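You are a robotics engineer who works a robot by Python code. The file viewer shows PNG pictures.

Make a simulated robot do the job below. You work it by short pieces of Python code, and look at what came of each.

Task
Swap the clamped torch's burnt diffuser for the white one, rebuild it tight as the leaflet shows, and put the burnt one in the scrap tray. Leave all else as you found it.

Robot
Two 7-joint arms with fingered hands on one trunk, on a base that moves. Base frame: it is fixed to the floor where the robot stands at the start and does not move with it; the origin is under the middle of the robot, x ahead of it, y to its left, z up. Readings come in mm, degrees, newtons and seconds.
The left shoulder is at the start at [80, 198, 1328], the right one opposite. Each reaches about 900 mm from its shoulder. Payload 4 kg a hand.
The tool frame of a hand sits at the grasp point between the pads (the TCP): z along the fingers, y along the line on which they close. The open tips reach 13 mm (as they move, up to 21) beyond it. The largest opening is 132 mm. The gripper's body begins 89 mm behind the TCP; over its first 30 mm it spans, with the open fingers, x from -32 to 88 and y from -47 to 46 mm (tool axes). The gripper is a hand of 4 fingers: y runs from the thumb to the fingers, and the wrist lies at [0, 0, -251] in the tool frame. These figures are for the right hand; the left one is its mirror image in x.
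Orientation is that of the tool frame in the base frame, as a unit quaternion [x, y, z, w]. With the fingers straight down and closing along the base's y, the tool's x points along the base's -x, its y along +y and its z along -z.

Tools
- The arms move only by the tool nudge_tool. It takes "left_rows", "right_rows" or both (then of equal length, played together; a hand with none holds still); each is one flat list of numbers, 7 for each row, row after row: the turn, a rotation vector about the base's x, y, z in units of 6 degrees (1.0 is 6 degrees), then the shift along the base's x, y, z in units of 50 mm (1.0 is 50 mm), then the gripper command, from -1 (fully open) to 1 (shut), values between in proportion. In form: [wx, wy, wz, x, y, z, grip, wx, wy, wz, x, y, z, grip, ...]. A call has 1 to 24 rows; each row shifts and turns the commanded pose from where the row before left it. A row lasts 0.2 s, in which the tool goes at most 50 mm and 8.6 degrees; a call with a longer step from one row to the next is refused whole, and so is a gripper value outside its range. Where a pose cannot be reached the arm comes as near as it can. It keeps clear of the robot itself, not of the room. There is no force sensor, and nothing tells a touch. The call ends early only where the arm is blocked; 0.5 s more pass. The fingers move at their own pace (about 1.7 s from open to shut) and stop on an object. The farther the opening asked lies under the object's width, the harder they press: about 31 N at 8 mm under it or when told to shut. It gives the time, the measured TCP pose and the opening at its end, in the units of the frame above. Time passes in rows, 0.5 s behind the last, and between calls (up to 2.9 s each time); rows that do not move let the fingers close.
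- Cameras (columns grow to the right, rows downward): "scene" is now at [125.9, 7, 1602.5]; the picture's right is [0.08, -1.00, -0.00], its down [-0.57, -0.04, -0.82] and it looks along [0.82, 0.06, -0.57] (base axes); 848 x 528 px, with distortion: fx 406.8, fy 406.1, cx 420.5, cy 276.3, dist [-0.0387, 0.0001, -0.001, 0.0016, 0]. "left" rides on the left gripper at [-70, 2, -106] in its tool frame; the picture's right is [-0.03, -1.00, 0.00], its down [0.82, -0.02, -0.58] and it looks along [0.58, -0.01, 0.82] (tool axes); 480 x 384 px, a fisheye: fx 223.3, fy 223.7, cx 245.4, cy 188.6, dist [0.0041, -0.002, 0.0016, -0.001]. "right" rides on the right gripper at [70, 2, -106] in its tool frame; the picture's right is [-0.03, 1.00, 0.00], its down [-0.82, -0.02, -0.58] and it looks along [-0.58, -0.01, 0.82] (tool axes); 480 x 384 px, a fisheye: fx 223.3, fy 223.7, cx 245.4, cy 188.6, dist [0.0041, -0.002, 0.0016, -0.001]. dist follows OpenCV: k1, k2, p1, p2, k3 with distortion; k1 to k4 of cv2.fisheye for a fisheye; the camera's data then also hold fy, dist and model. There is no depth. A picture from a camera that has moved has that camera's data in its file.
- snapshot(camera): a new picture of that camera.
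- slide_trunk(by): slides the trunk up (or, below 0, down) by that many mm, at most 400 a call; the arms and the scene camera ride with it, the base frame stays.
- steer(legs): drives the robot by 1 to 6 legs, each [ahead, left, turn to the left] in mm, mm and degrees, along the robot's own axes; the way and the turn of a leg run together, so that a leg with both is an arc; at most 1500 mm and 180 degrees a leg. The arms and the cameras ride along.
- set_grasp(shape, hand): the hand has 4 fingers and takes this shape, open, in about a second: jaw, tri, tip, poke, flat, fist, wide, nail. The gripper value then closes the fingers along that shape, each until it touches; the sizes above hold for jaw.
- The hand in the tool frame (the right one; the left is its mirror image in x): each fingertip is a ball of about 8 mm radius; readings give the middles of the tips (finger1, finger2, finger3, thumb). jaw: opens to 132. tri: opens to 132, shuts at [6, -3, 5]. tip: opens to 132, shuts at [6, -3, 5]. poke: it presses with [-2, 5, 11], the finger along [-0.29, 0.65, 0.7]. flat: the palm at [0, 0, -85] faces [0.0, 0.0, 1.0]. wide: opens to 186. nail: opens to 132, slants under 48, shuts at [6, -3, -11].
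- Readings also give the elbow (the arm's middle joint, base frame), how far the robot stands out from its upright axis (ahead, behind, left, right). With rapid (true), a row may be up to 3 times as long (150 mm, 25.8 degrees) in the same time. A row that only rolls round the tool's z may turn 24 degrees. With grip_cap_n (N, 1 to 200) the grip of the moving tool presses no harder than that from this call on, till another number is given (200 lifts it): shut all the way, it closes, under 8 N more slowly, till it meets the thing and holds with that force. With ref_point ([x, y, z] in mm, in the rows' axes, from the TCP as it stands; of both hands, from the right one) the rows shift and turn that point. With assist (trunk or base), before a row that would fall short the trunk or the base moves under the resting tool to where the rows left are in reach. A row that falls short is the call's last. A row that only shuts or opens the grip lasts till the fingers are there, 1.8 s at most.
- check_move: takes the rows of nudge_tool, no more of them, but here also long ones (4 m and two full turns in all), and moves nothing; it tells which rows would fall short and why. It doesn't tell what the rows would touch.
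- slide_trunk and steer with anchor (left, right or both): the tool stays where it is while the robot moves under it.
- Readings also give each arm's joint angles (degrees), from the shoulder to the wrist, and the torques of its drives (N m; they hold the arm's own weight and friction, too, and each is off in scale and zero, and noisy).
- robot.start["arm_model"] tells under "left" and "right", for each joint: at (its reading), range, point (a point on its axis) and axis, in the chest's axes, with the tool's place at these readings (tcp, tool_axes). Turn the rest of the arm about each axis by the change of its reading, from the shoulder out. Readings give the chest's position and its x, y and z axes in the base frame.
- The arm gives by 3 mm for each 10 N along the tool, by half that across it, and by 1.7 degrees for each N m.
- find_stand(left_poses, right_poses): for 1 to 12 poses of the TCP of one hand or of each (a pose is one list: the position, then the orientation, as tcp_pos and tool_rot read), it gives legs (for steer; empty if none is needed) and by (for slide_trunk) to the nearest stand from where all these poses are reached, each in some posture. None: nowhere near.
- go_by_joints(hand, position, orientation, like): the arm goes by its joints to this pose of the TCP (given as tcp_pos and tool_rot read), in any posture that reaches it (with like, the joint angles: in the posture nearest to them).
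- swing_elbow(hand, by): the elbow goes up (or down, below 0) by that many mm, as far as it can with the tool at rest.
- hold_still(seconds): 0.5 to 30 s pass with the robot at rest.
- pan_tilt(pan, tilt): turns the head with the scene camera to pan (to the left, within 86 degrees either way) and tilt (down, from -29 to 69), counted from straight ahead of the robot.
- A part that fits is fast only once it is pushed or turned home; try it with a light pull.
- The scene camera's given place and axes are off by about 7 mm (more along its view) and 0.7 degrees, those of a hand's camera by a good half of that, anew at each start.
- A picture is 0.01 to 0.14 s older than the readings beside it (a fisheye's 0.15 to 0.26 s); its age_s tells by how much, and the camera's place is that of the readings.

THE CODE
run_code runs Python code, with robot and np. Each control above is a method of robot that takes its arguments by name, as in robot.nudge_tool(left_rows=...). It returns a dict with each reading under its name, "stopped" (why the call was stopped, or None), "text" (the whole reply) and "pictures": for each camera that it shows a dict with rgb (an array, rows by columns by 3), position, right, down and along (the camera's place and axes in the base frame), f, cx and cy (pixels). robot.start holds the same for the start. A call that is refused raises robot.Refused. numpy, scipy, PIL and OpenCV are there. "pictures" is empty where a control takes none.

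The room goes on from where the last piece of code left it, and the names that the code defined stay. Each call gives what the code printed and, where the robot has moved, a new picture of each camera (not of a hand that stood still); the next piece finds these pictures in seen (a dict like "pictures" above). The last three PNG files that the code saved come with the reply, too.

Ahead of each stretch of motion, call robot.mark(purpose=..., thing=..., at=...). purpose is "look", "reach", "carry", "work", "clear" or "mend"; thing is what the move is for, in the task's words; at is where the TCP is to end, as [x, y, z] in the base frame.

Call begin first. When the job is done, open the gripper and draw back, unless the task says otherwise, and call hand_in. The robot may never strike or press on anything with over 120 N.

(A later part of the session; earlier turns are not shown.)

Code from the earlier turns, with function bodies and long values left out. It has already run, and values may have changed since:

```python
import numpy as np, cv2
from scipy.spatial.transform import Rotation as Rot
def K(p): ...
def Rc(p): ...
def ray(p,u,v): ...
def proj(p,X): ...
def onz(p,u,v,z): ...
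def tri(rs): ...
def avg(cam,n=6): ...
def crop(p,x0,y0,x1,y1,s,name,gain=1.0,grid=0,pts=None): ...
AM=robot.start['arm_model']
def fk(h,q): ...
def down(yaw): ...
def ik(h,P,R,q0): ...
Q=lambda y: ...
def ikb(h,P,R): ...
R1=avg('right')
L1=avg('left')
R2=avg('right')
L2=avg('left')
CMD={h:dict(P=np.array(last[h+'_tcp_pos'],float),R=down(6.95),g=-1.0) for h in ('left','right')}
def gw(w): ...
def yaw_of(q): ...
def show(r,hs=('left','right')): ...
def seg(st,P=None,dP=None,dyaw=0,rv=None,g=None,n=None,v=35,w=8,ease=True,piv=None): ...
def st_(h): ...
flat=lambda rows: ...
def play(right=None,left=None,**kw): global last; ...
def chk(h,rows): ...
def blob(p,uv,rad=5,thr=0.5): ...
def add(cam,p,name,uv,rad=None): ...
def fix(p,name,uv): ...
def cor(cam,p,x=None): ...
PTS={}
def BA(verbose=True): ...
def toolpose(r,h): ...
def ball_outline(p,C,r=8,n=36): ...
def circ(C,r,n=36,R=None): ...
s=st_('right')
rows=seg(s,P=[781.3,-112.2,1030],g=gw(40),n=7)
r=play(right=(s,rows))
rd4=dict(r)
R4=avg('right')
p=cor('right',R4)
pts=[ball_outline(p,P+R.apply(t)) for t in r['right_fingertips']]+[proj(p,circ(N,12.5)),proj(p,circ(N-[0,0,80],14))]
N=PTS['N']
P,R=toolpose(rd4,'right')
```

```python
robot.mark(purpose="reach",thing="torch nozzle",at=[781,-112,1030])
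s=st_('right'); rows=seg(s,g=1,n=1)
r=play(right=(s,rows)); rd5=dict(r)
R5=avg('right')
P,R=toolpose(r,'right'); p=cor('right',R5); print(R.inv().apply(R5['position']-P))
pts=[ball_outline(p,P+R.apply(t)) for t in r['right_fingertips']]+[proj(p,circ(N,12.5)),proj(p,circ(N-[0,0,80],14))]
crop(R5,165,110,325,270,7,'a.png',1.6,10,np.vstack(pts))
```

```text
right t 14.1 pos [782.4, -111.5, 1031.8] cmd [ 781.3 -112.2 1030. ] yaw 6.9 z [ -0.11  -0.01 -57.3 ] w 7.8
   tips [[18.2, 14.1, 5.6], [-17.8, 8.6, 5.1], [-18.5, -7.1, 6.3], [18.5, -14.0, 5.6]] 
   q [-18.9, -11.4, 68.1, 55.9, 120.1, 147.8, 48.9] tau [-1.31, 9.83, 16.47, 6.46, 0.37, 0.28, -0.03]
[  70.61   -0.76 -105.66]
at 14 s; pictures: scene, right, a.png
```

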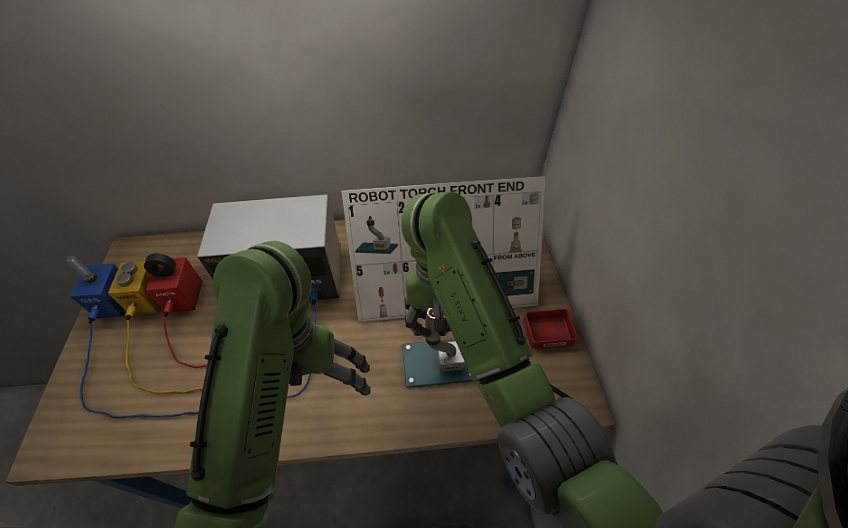

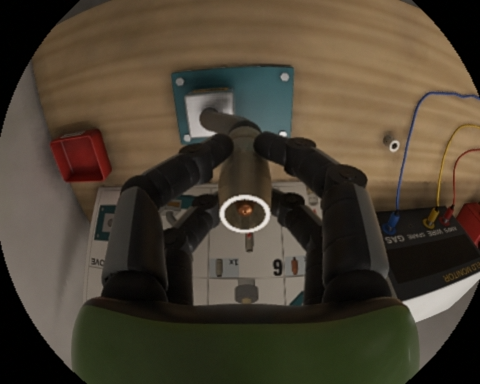

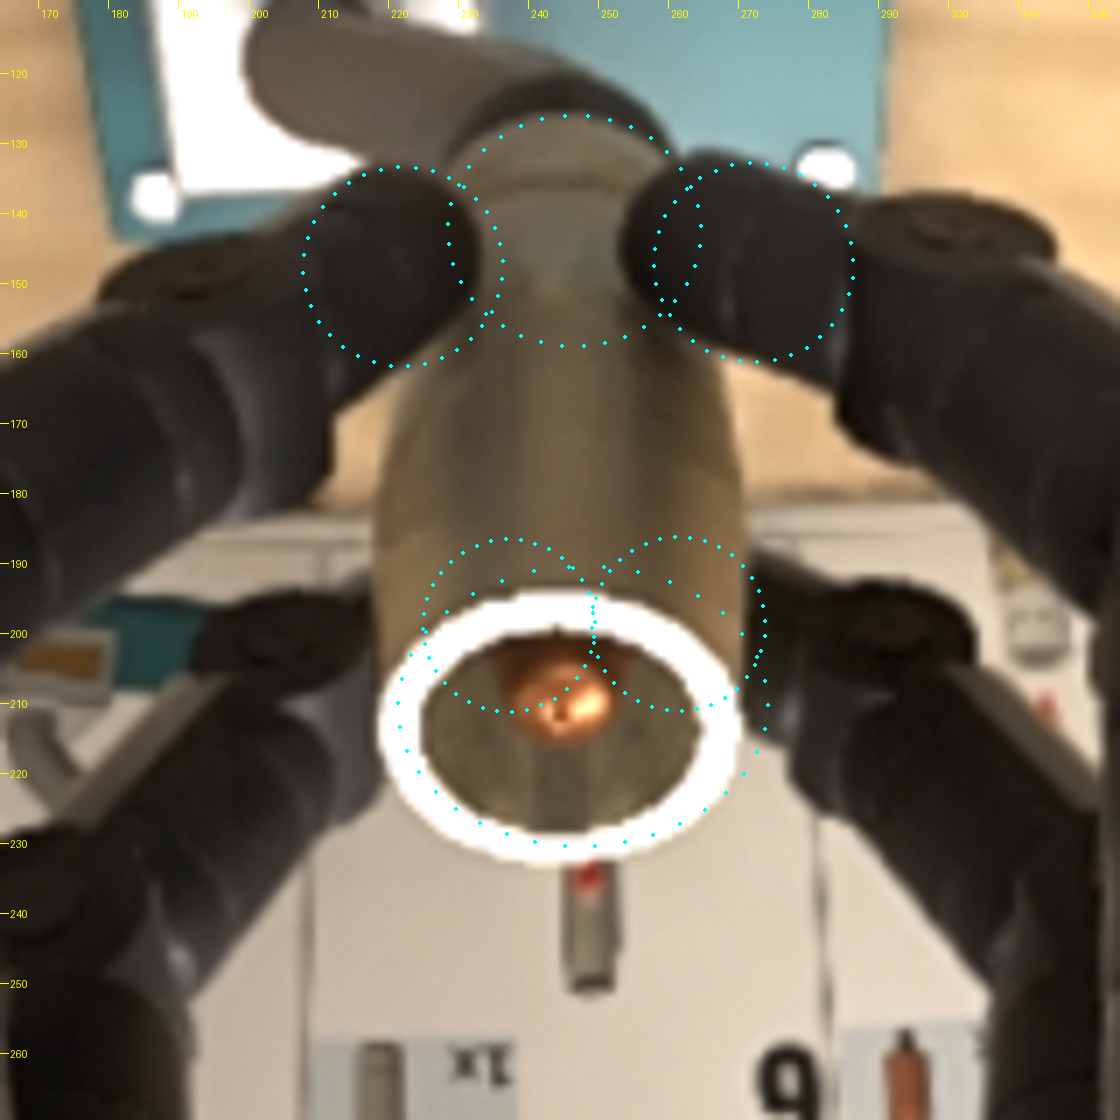

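```python
def wrench(r,r0,h):
    q=r[h+'_joint angles']; m=AM[h]; R=np.eye(3); t=np.zeros(3); J=[]
    p,_,pts=fk(h,q)
    for a,pt,ax,qq,pp in zip(m['at'],m['point'],m['axis'],q,pts):
        ax=np.array(ax)/np.linalg.norm(ax); w=R@ax
        J.append(np.r_[np.cross(w,p-pp)/1000,w])
        R=R@Rot.from_rotvec(np.radians(qq-a)*ax).as_matrix()
    J=np.array(J); dt=np.array(r[h+'_joint torques'])-r0[h+'_joint torques']
    W=1/np.array([.4,.5,.4,.15,.06,.06,.04])
    A=np.vstack([J*W[:,None],np.diag([1/30,1/30,1/30,1/.3,1/.3,1/1.])]); x=np.linalg.lstsq(A,np.r_[dt*W,np.zeros(6)],rcond=None)[0]
    C=np.array(r['chest axes']).T
    return C@x[:3],C@x[3:]
print(wrench(rd5,rd4,'right'))
robot.mark(purpose="work",thing="torch nozzle",at=[781,-112,1035])
s=st_('right'); rows=seg(s,dP=[0,0,5],n=3,ease=False)
r=play(right=(s,rows)); print(wrench(r,rd4,'right'))
R6=avg('right')
crop(R6,165,60,325,270,5,'a.png',1.6,10)
```

```text
(array([-0.39,  1.25, -0.9 ]), array([ 0.18, -0.18, -0.01]))
right t 15.2 pos [781.1, -109.9, 1035.7] cmd [ 781.3 -112.2 1035. ] yaw 7.0 z [ -0.13   0.22 -57.3 ] w 4.2
   tips [[18.1, 5.0, 2.4], [-17.9, 3.4, 1.7], [-18.0, -3.1, 4.3], [20.0, -0.2, -1.1]] 
   q [-18.9, -11.7, 69.0, 55.7, 119.6, 148.6, 48.3] tau [-0.28, 10.38, 17.01, 6.41, -0.82, 0.01, 0.05]
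(array([-2.61, -3.45,  2.88]), array([-0.35, -0.04, -0.09]))
at 15 s; pictures: scene, right, a.png
```

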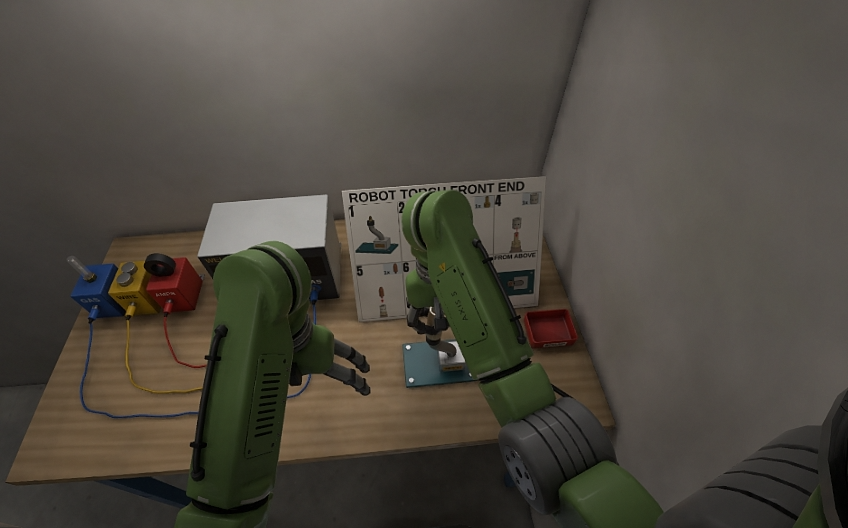

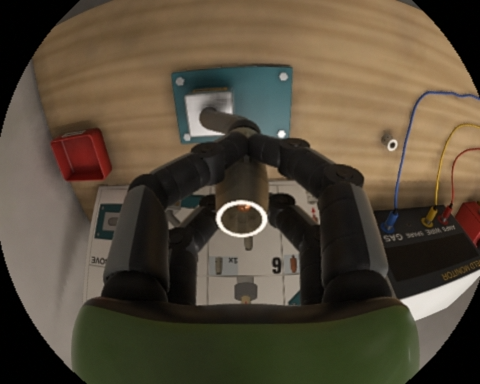

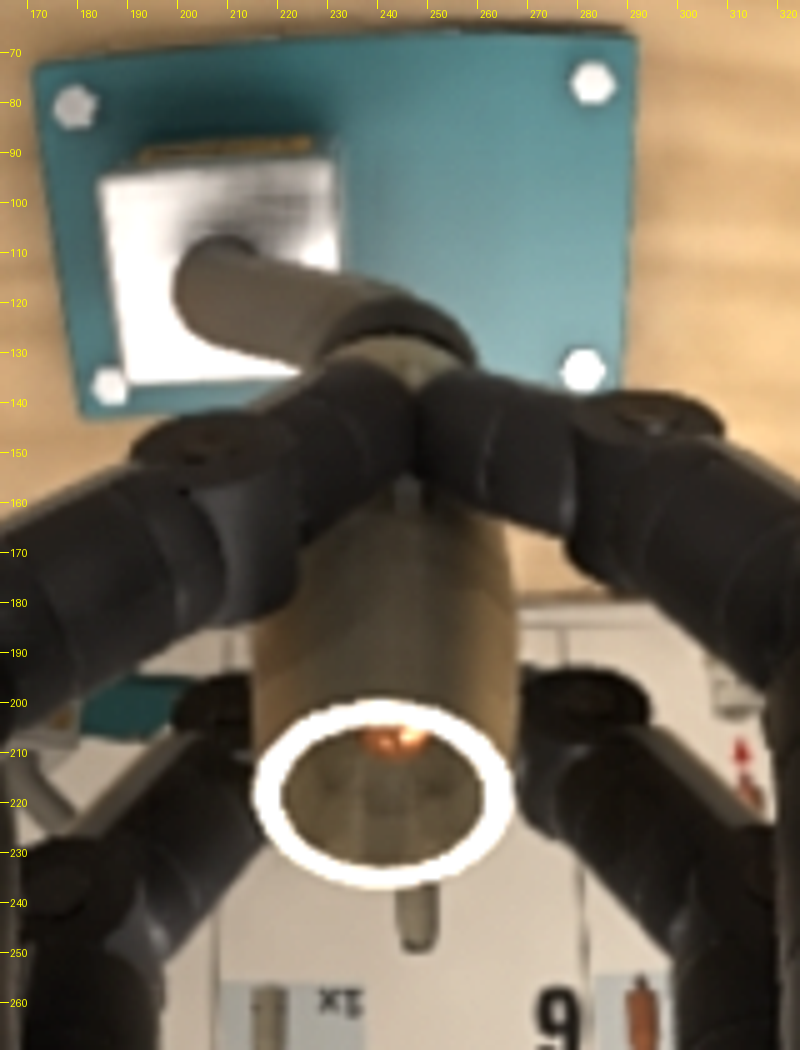

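```python
robot.mark(purpose="work",thing="torch nozzle",at=[781,-112,1058])
s=st_('right'); rows=seg(s,dP=[0.2,0.6,23],n=6)
r=play(right=(s,rows)); print(wrench(r,rd4,'right'))
R7=avg('right'); L7=avg('left')
crop(R7,165,60,325,270,5,'a.png',1.6,10)
crop(L7,380,0,480,100,8,'b.png',1.5,10)
```

```text
right t 16.9 pos [781.2, -110.9, 1058.2] cmd [ 781.5 -111.6 1058. ] yaw 7.0 z [ -0.13   0.22 -57.3 ] w 0.0
   tips [[17.7, 5.6, 3.4], [-17.5, 2.0, 4.2], [-18.3, -2.8, 4.8], [21.1, 1.2, 0.9]] 
   q [-18.9, -12.3, 74.5, 52.5, 116.0, 152.8, 44.7] tau [0.28, 10.55, 17.5, 6.62, -0.67, -0.05, 0.0]
(array([-2.03, -3.95,  3.19]), array([-0.06,  0.05, -0.04]))
at 17 s; pictures: scene, right, a.png, b.png
```

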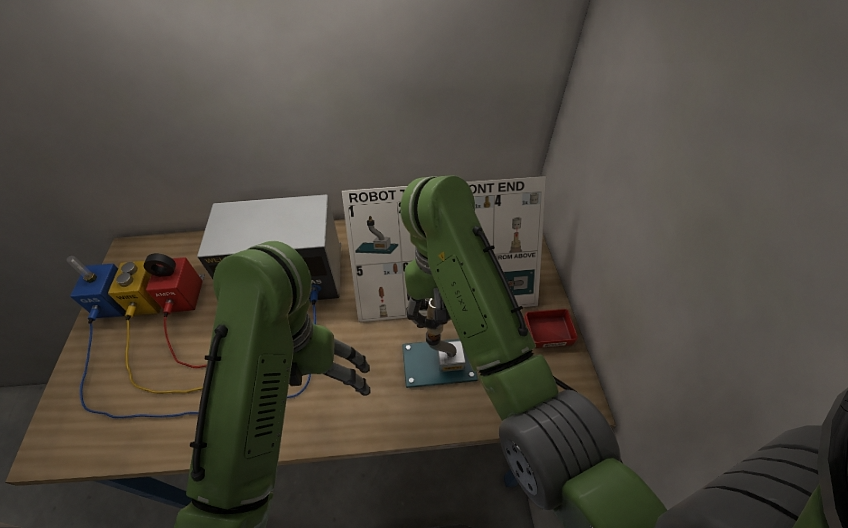

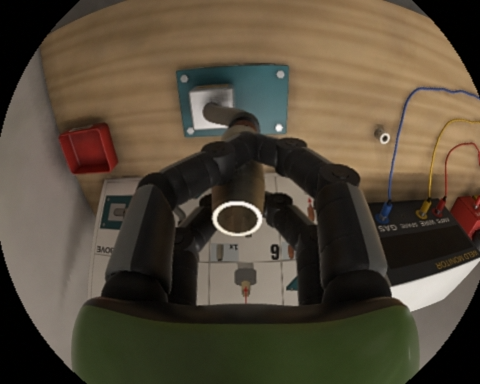

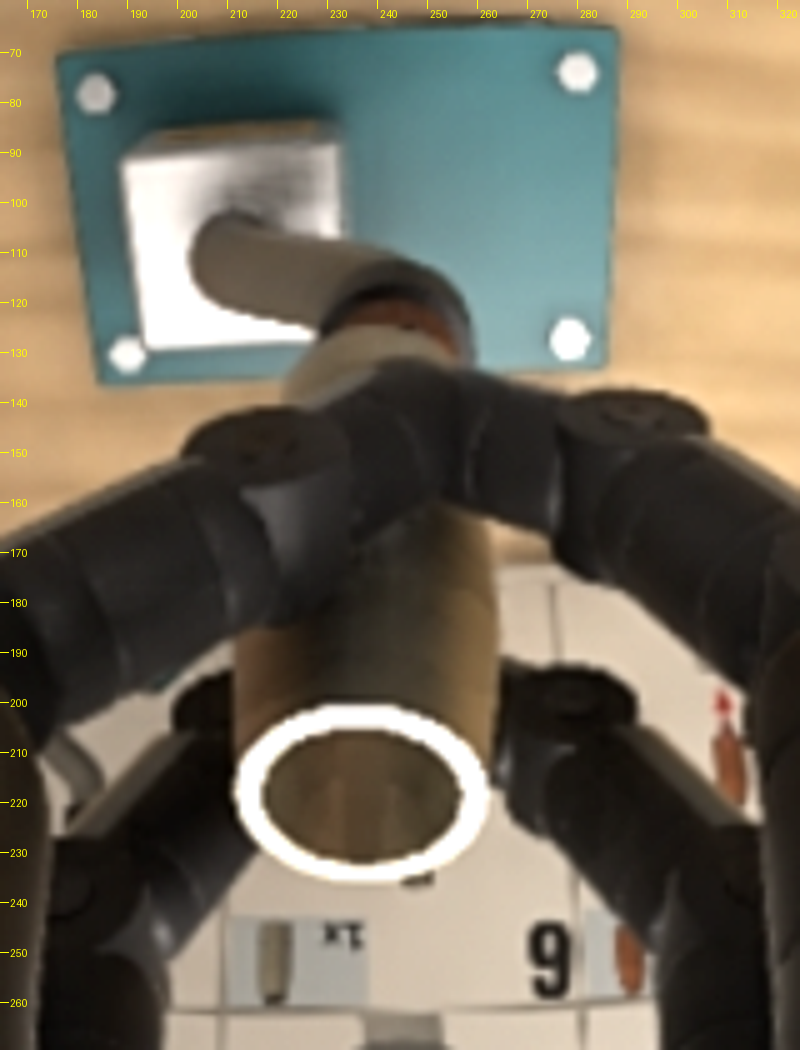

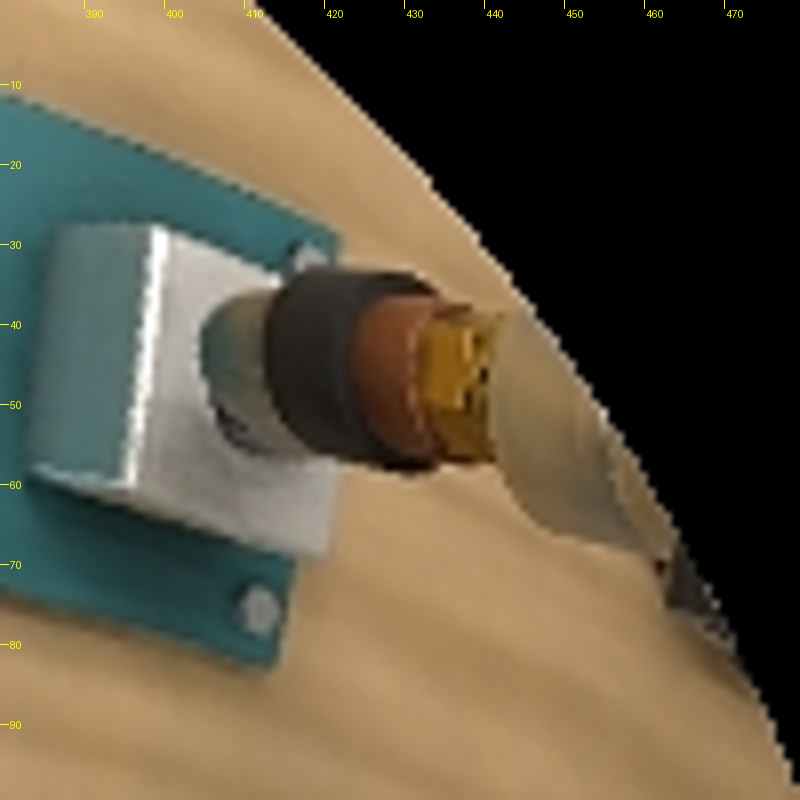

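```python
robot.mark(purpose="mend",thing="torch nozzle",at=[781,-112,1058])
s=st_('right'); rows=seg(s,g=gw(4),n=1)
r=play(right=(s,rows)); print(wrench(r,rd4,'right'))
R8=avg('right'); L8=avg('left')
crop(R8,165,60,325,270,5,'a.png',1.6,10)
crop(L8,380,0,480,100,8,'b.png',1.5,10)
```

```text
right t 18.0 pos [781.1, -110.1, 1057.6] cmd [ 781.5 -111.6 1058. ] yaw 7.0 z [ -0.24   0.1  -57.3 ] w 4.2
   tips [[18.2, 9.7, 4.8], [-18.0, 10.2, 4.9], [-18.1, -8.2, 4.6], [20.7, -9.3, 5.4]] 
   q [-19.0, -12.2, 74.6, 52.2, 115.9, 153.0, 44.8] tau [1.34, 10.47, 16.94, 6.39, -1.35, -0.41, 0.02]
(array([-2.27, -6.99,  3.54]), array([-0.16,  0.1 , -0.07]))
at 18 s; pictures: scene, right, a.png, b.png
```

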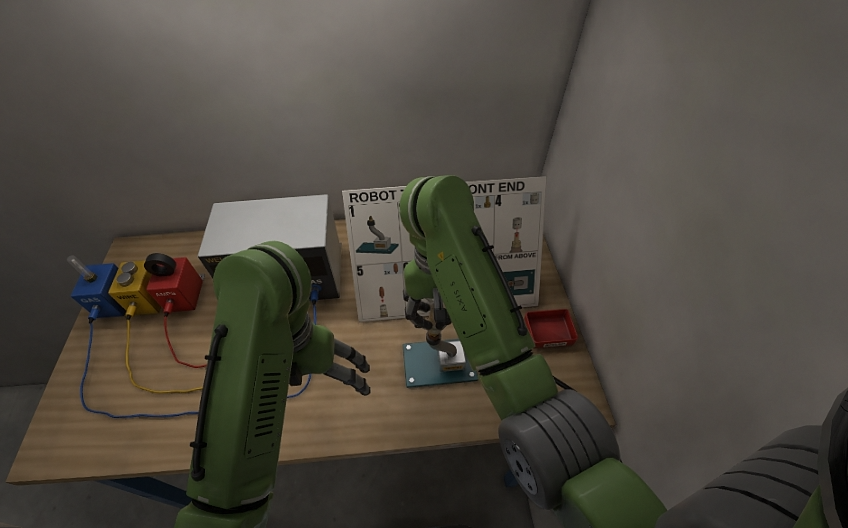

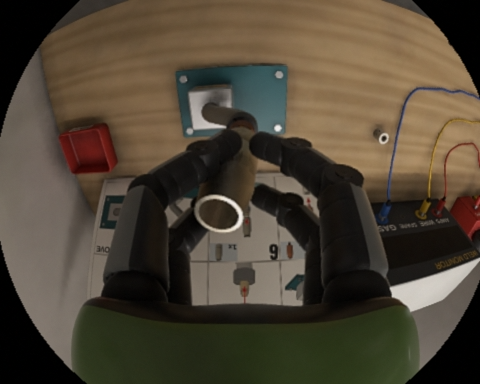

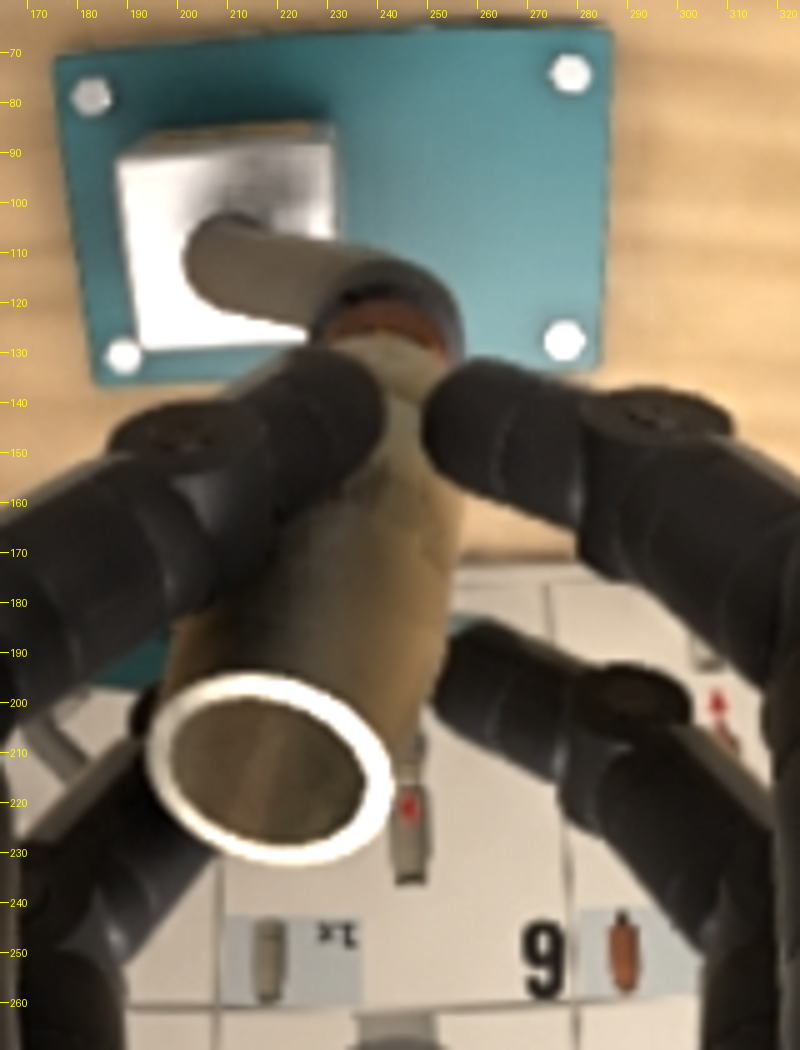

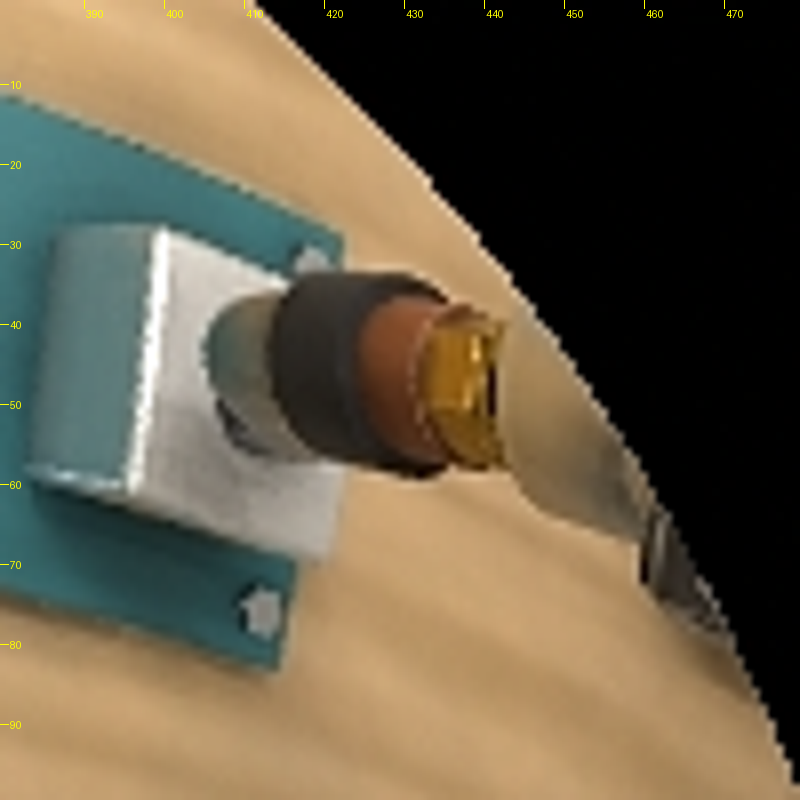

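```python
robot.mark(purpose="mend",thing="torch nozzle",at=[780,-104,1042])
s=st_('right'); ey=s['R'].apply([0,1,0])
rows=seg(s,dP=ey*7.5+[0,0,-4],n=3,ease=False)+seg(s,dP=[0,0,-12],n=3,ease=False)
r=play(right=(s,rows)); print(wrench(r,rd4,'right'))
R8=avg('right'); L8=avg('left')
crop(R8,165,60,325,270,5,'a.png',1.6,10)
crop(L8,380,0,480,100,8,'b.png',1.5,10)
```

```text
right t 19.9 pos [780.0, -104.5, 1042.4] cmd [ 780.6 -104.2 1042. ] yaw 7.0 z [ -0.11  -0.01 -57.3 ] w 3.4
   tips [[18.1, 4.3, 2.7], [-18.0, 4.9, 2.9], [-18.4, -7.7, 4.4], [19.9, -8.0, 4.0]] 
   q [-20.0, -10.8, 69.9, 54.5, 117.9, 150.4, 47.8] tau [-1.88, 10.69, 17.81, 6.87, 0.25, 0.21, 0.02]
(array([-0.11,  2.23,  0.82]), array([-0.12, -0.21, -0.05]))
at 20 s; pictures: scene, right, a.png, b.png
```

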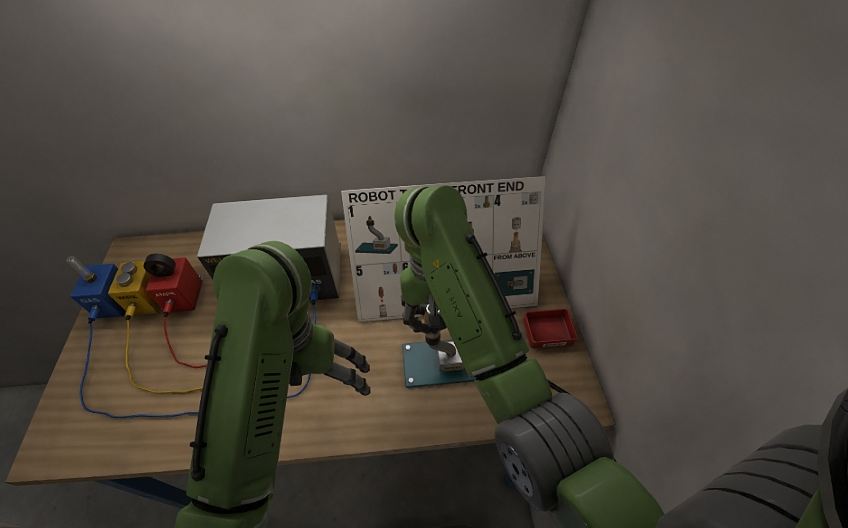

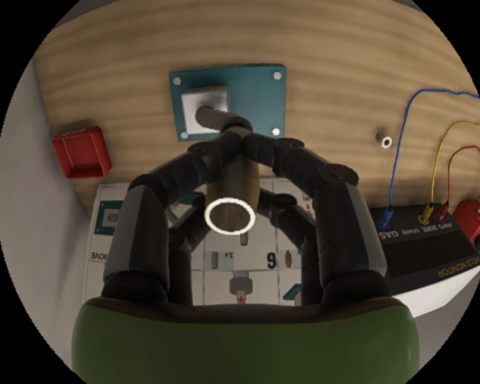

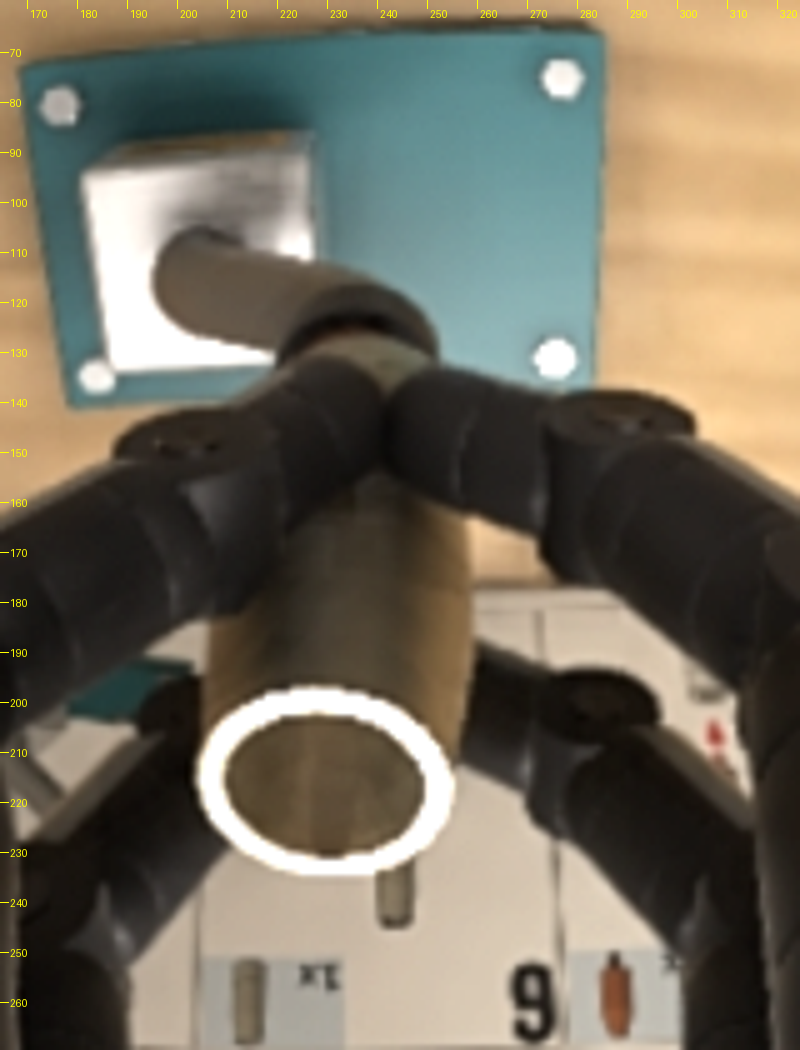

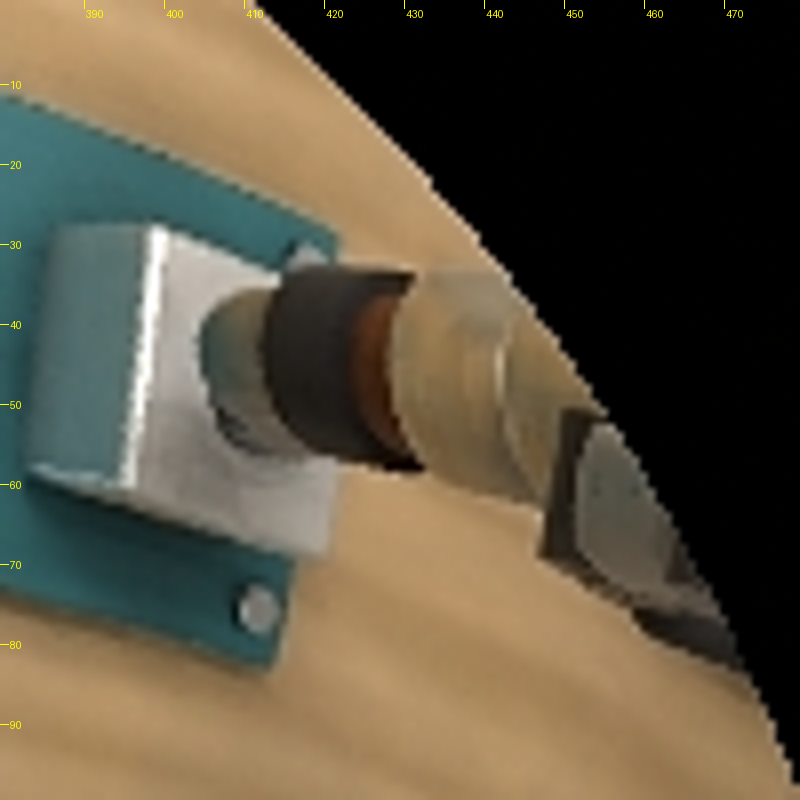

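```python
robot.mark(purpose="mend",thing="torch nozzle",at=[780,-112,1034])
s=st_('right')
rows=seg(s,dP=[0,0,-7],n=2,ease=False)+seg(s,g=gw(34),n=3)+seg(s,P=[779.8,-112.3,1034],n=3)
r=play(right=(s,rows)); print(wrench(r,rd4,'right')); rd9=dict(r)
R9=avg('right'); L9=avg('left')
crop(R9,165,60,325,270,5,'a.png',1.6,10)
crop(L9,380,0,480,100,8,'b.png',1.5,10)
```

```text
right t 22.9 pos [780.3, -112.9, 1034.7] cmd [ 779.8 -112.3 1034. ] yaw 7.0 z [ -0.12   0.11 -57.3 ] w 34.2
   tips [[18.2, 25.1, 4.8], [-18.0, 25.2, 4.8], [-17.8, -25.5, 5.0], [17.6, -24.0, 6.0]] 
   q [-19.0, -13.0, 72.0, 53.0, 121.3, 146.3, 50.1] tau [-0.99, 10.38, 17.25, 6.15, -0.09, 0.13, -0.01]
(array([-0.1 ,  0.1 ,  0.19]), array([-0.15,  0.07, -0.03]))
at 23 s; pictures: scene, right, a.png, b.png
```

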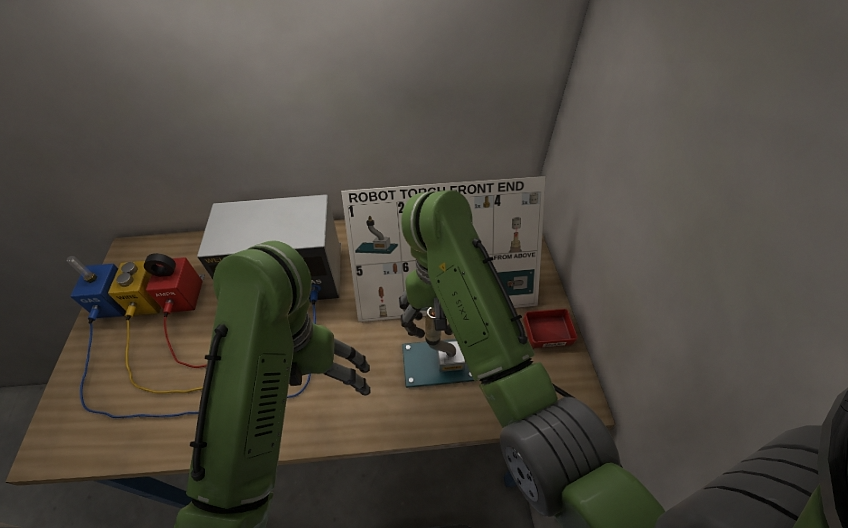

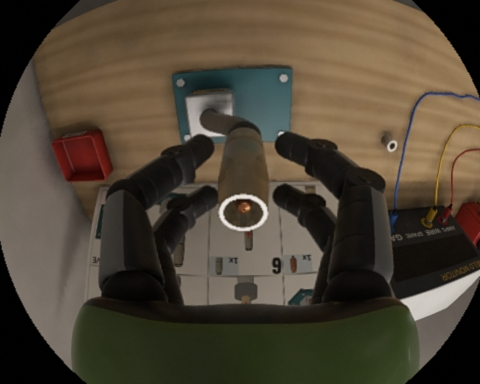

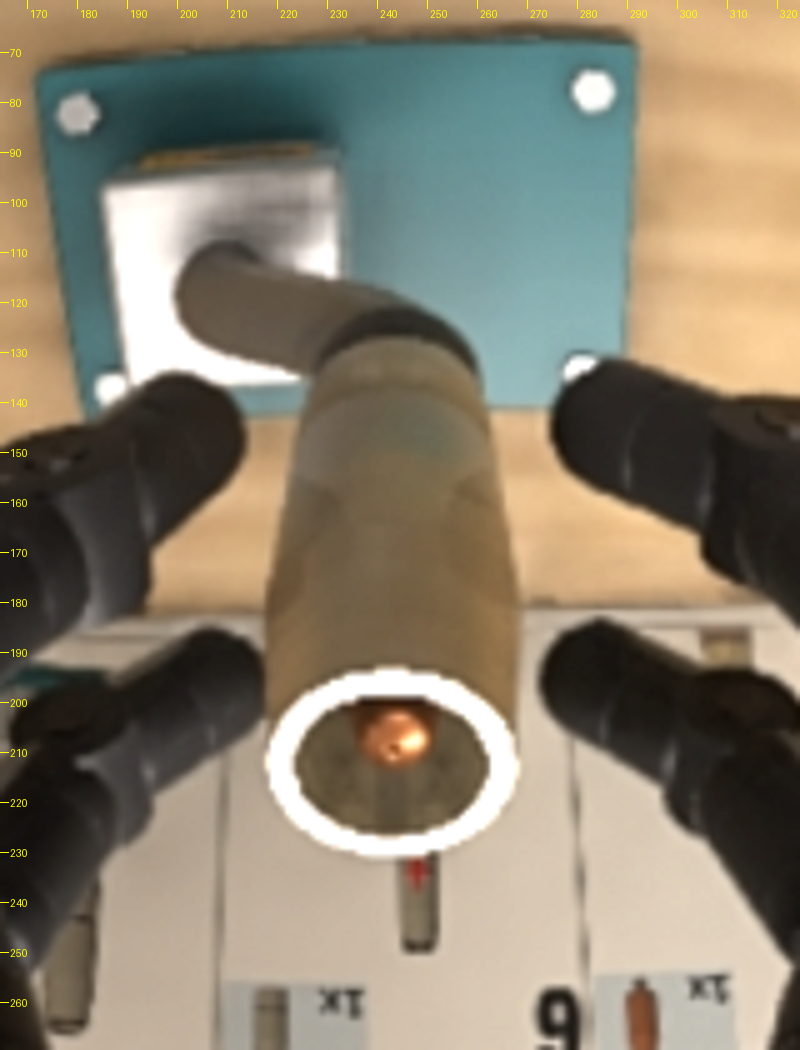

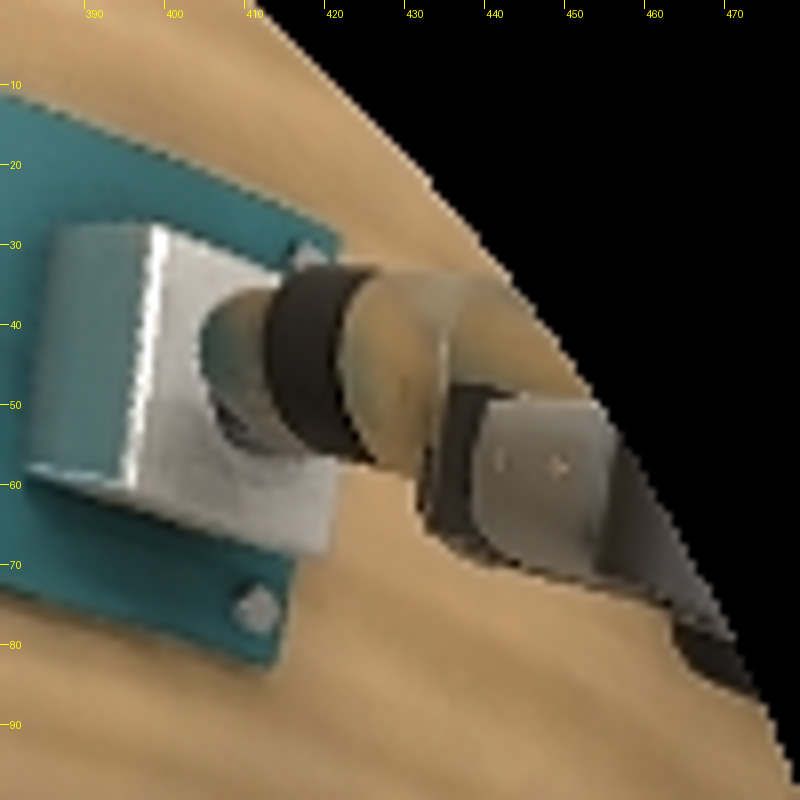

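```python
robot.mark(purpose="mend",thing="torch nozzle",at=[780,-112,1034])
s=st_('right'); rows=seg(s,g=1,n=1)
r=play(right=(s,rows),grip_cap_n=8); print(wrench(r,rd9,'right'))
R10=avg('right')
crop(R10,165,60,325,270,5,'a.png',1.6,10)
```

```text
right t 24.6 pos [780.1, -112.5, 1034.3] cmd [ 779.8 -112.3 1034. ] yaw 7.0 z [ -0.11  -0.01 -57.3 ] w 1.5
   tips [[17.5, 8.0, 5.1], [-18.0, 9.9, 4.7], [-18.2, -9.7, 4.7], [18.2, -5.4, 5.5]] 
   q [-19.0, -13.0, 71.9, 52.9, 121.3, 146.3, 50.2] tau [-1.04, 10.38, 17.21, 6.87, 0.1, 0.06, 0.04]
(array([0.4 , 0.72, 0.06]), array([ 0.25, -0.29, -0.05]))
at 25 s; pictures: scene, right, a.png
```

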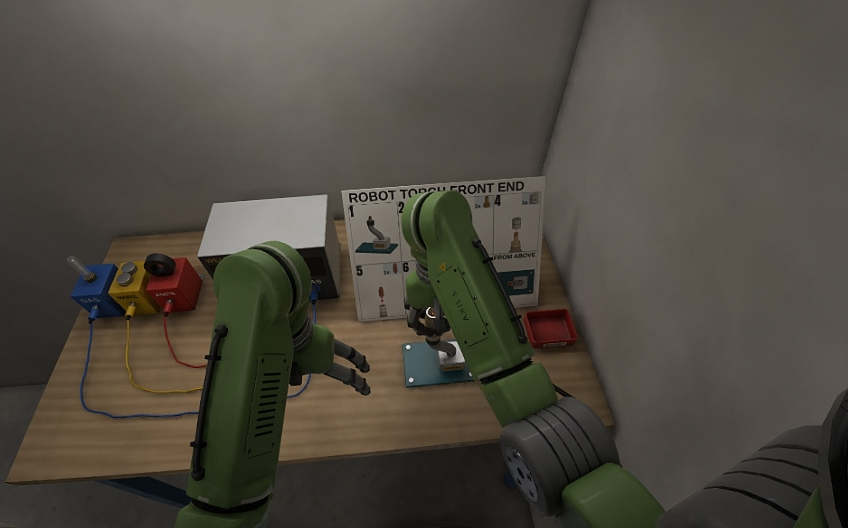

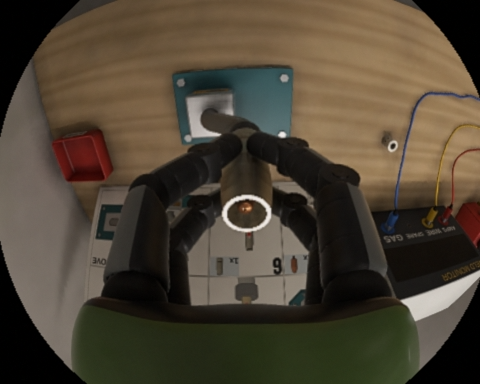

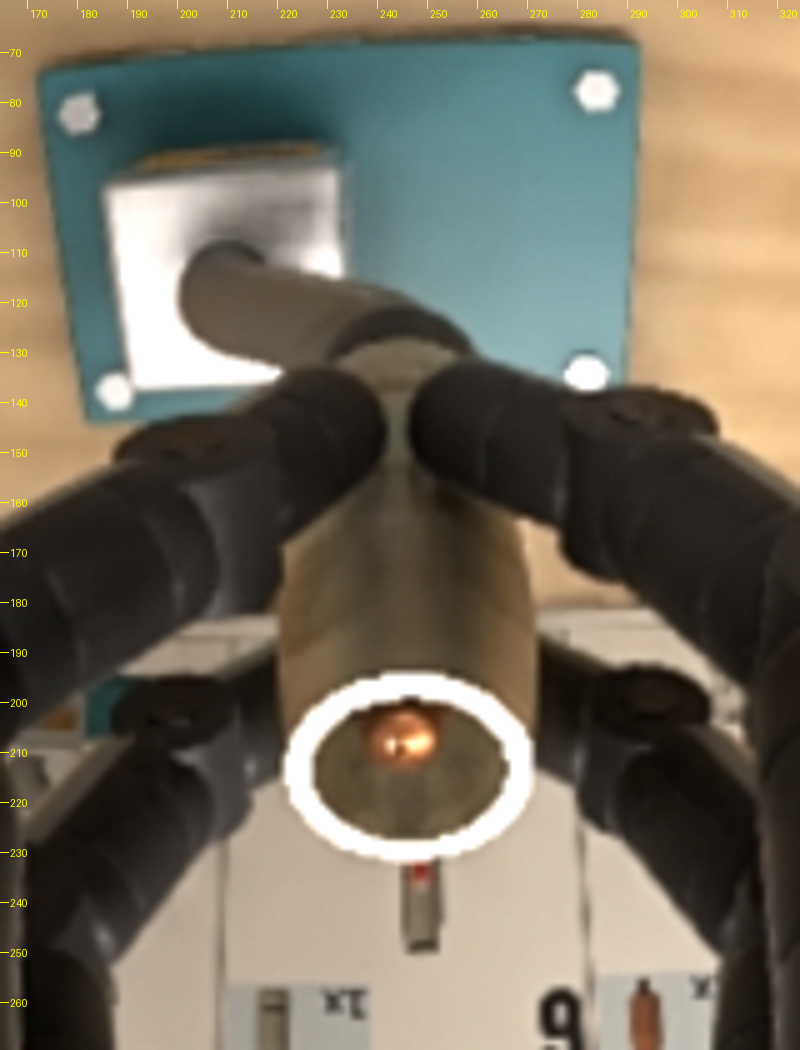

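```python
robot.mark(purpose="work",thing="torch nozzle",at=[780,-112,1060])
s=st_('right'); rows=seg(s,dP=[0,0,26],n=4)
r=play(right=(s,rows),grip_cap_n=5); print(wrench(r,rd9,'right'))
R11=avg('right');L11=avg('left')
crop(R11,165,60,325,270,5,'a.png',1.6,10)
crop(L11,380,0,480,100,8,'b.png',1.5,10)
```

```text
right t 25.8 pos [779.8, -114.0, 1061.2] cmd [ 779.8 -112.3 1060. ] yaw 7.0 z [ -0.11  -0.01 -57.3 ] w 0.2
   tips [[17.5, 8.0, 5.1], [-18.0, 9.9, 4.7], [-18.2, -9.7, 4.7], [18.7, -4.9, 4.4]] 
   q [-18.9, -13.9, 78.1, 49.8, 117.2, 151.2, 46.1] tau [-0.51, 10.65, 18.08, 6.49, -0.04, 0.13, -0.07]
(array([ 0.01, -0.85,  1.39]), array([0.19, 0.07, 0.06]))
at 26 s; pictures: scene, right, a.png, b.png
```

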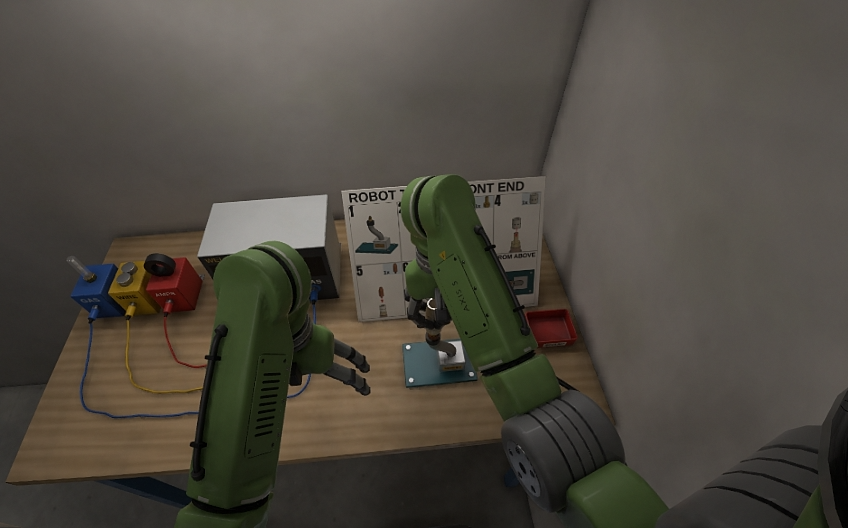

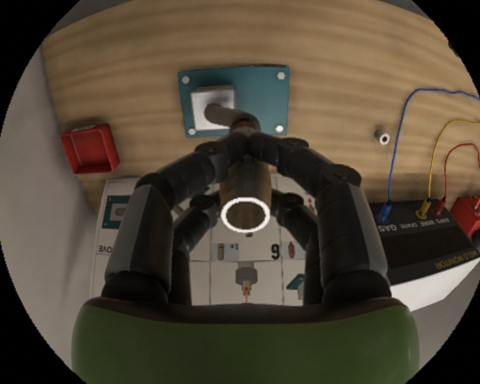

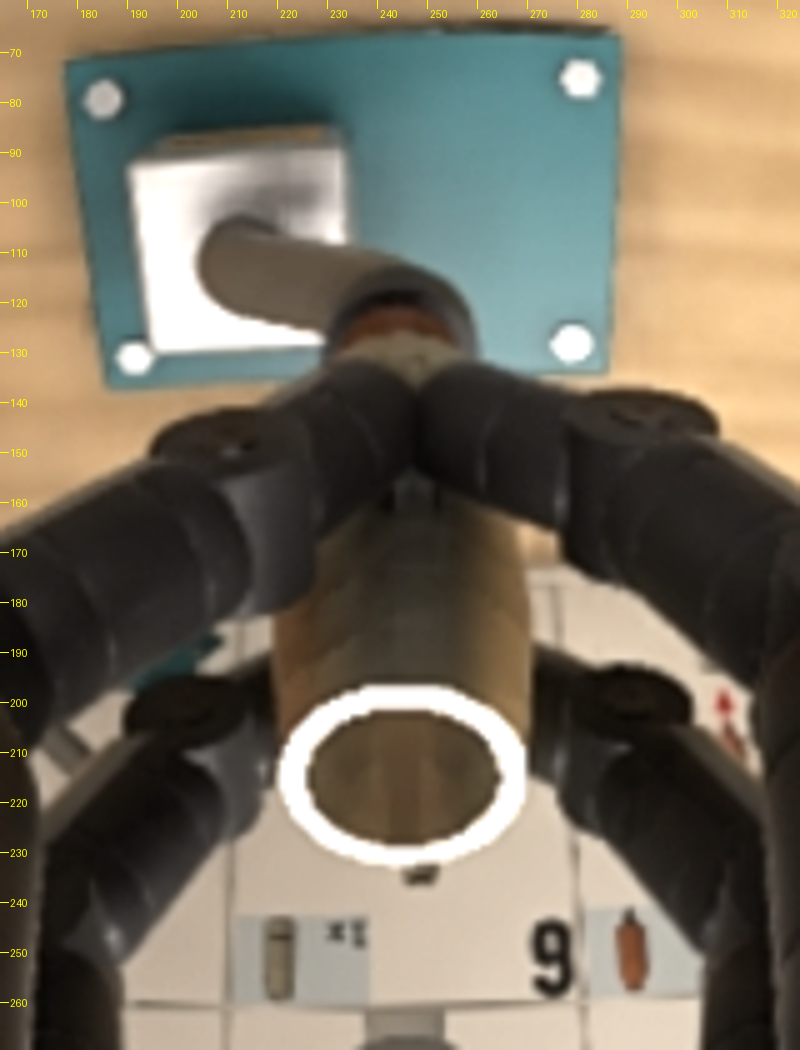

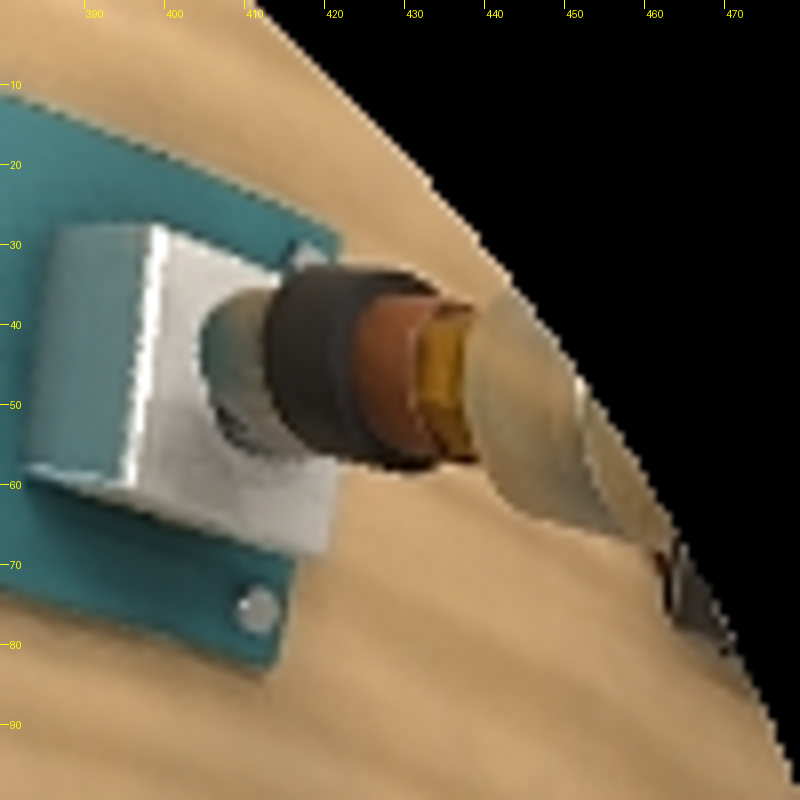

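```python
N=PTS['N']
crop(L2,395,20,470,75,16,'a.png',1.5,10,np.vstack([proj(cor('left',L2),circ([N[0],N[1],z],r,60)) for z,r in((980,14),(965,15))]))
ctr=np.mean([PTS[k] for k in('FL','FR','BL','BR')],0); ea=(PTS['BL']-PTS['FL']+PTS['BR']-PTS['FR']);ea[2]=0;ea/=np.linalg.norm(ea);el=np.array([-ea[1],ea[0],0])
print(ctr,ea,np.linalg.norm(PTS['BL']-PTS['FL']),np.linalg.norm(PTS['FR']-PTS['FL']),(N-ctr)@ea,(N-ctr)@el)
cs=[np.r_[(ctr+a*50*ea+b*75*el)[:2],z] for a in(-1,1) for b in(-1,1) for z in(863,855)]
crop(L1,355,50,400,85,24,'b.png',1.5,5,proj(cor('left',L1),cs))
W=PTS['W']
crop(R1,415,210,445,240,30,'c.png',1.2,5,np.vstack([proj(cor('right',R1),circ([W[0],W[1],z],9,24)) for z in(W[2],855)]))
```

```text
[ 782.26 -126.42  867.52] [0.99 0.12 0.  ] 76.45430123705567 126.52843789752428 0.8911111411436917 14.50104502686881
at 26 s; pictures: a.png, b.png, c.png
```

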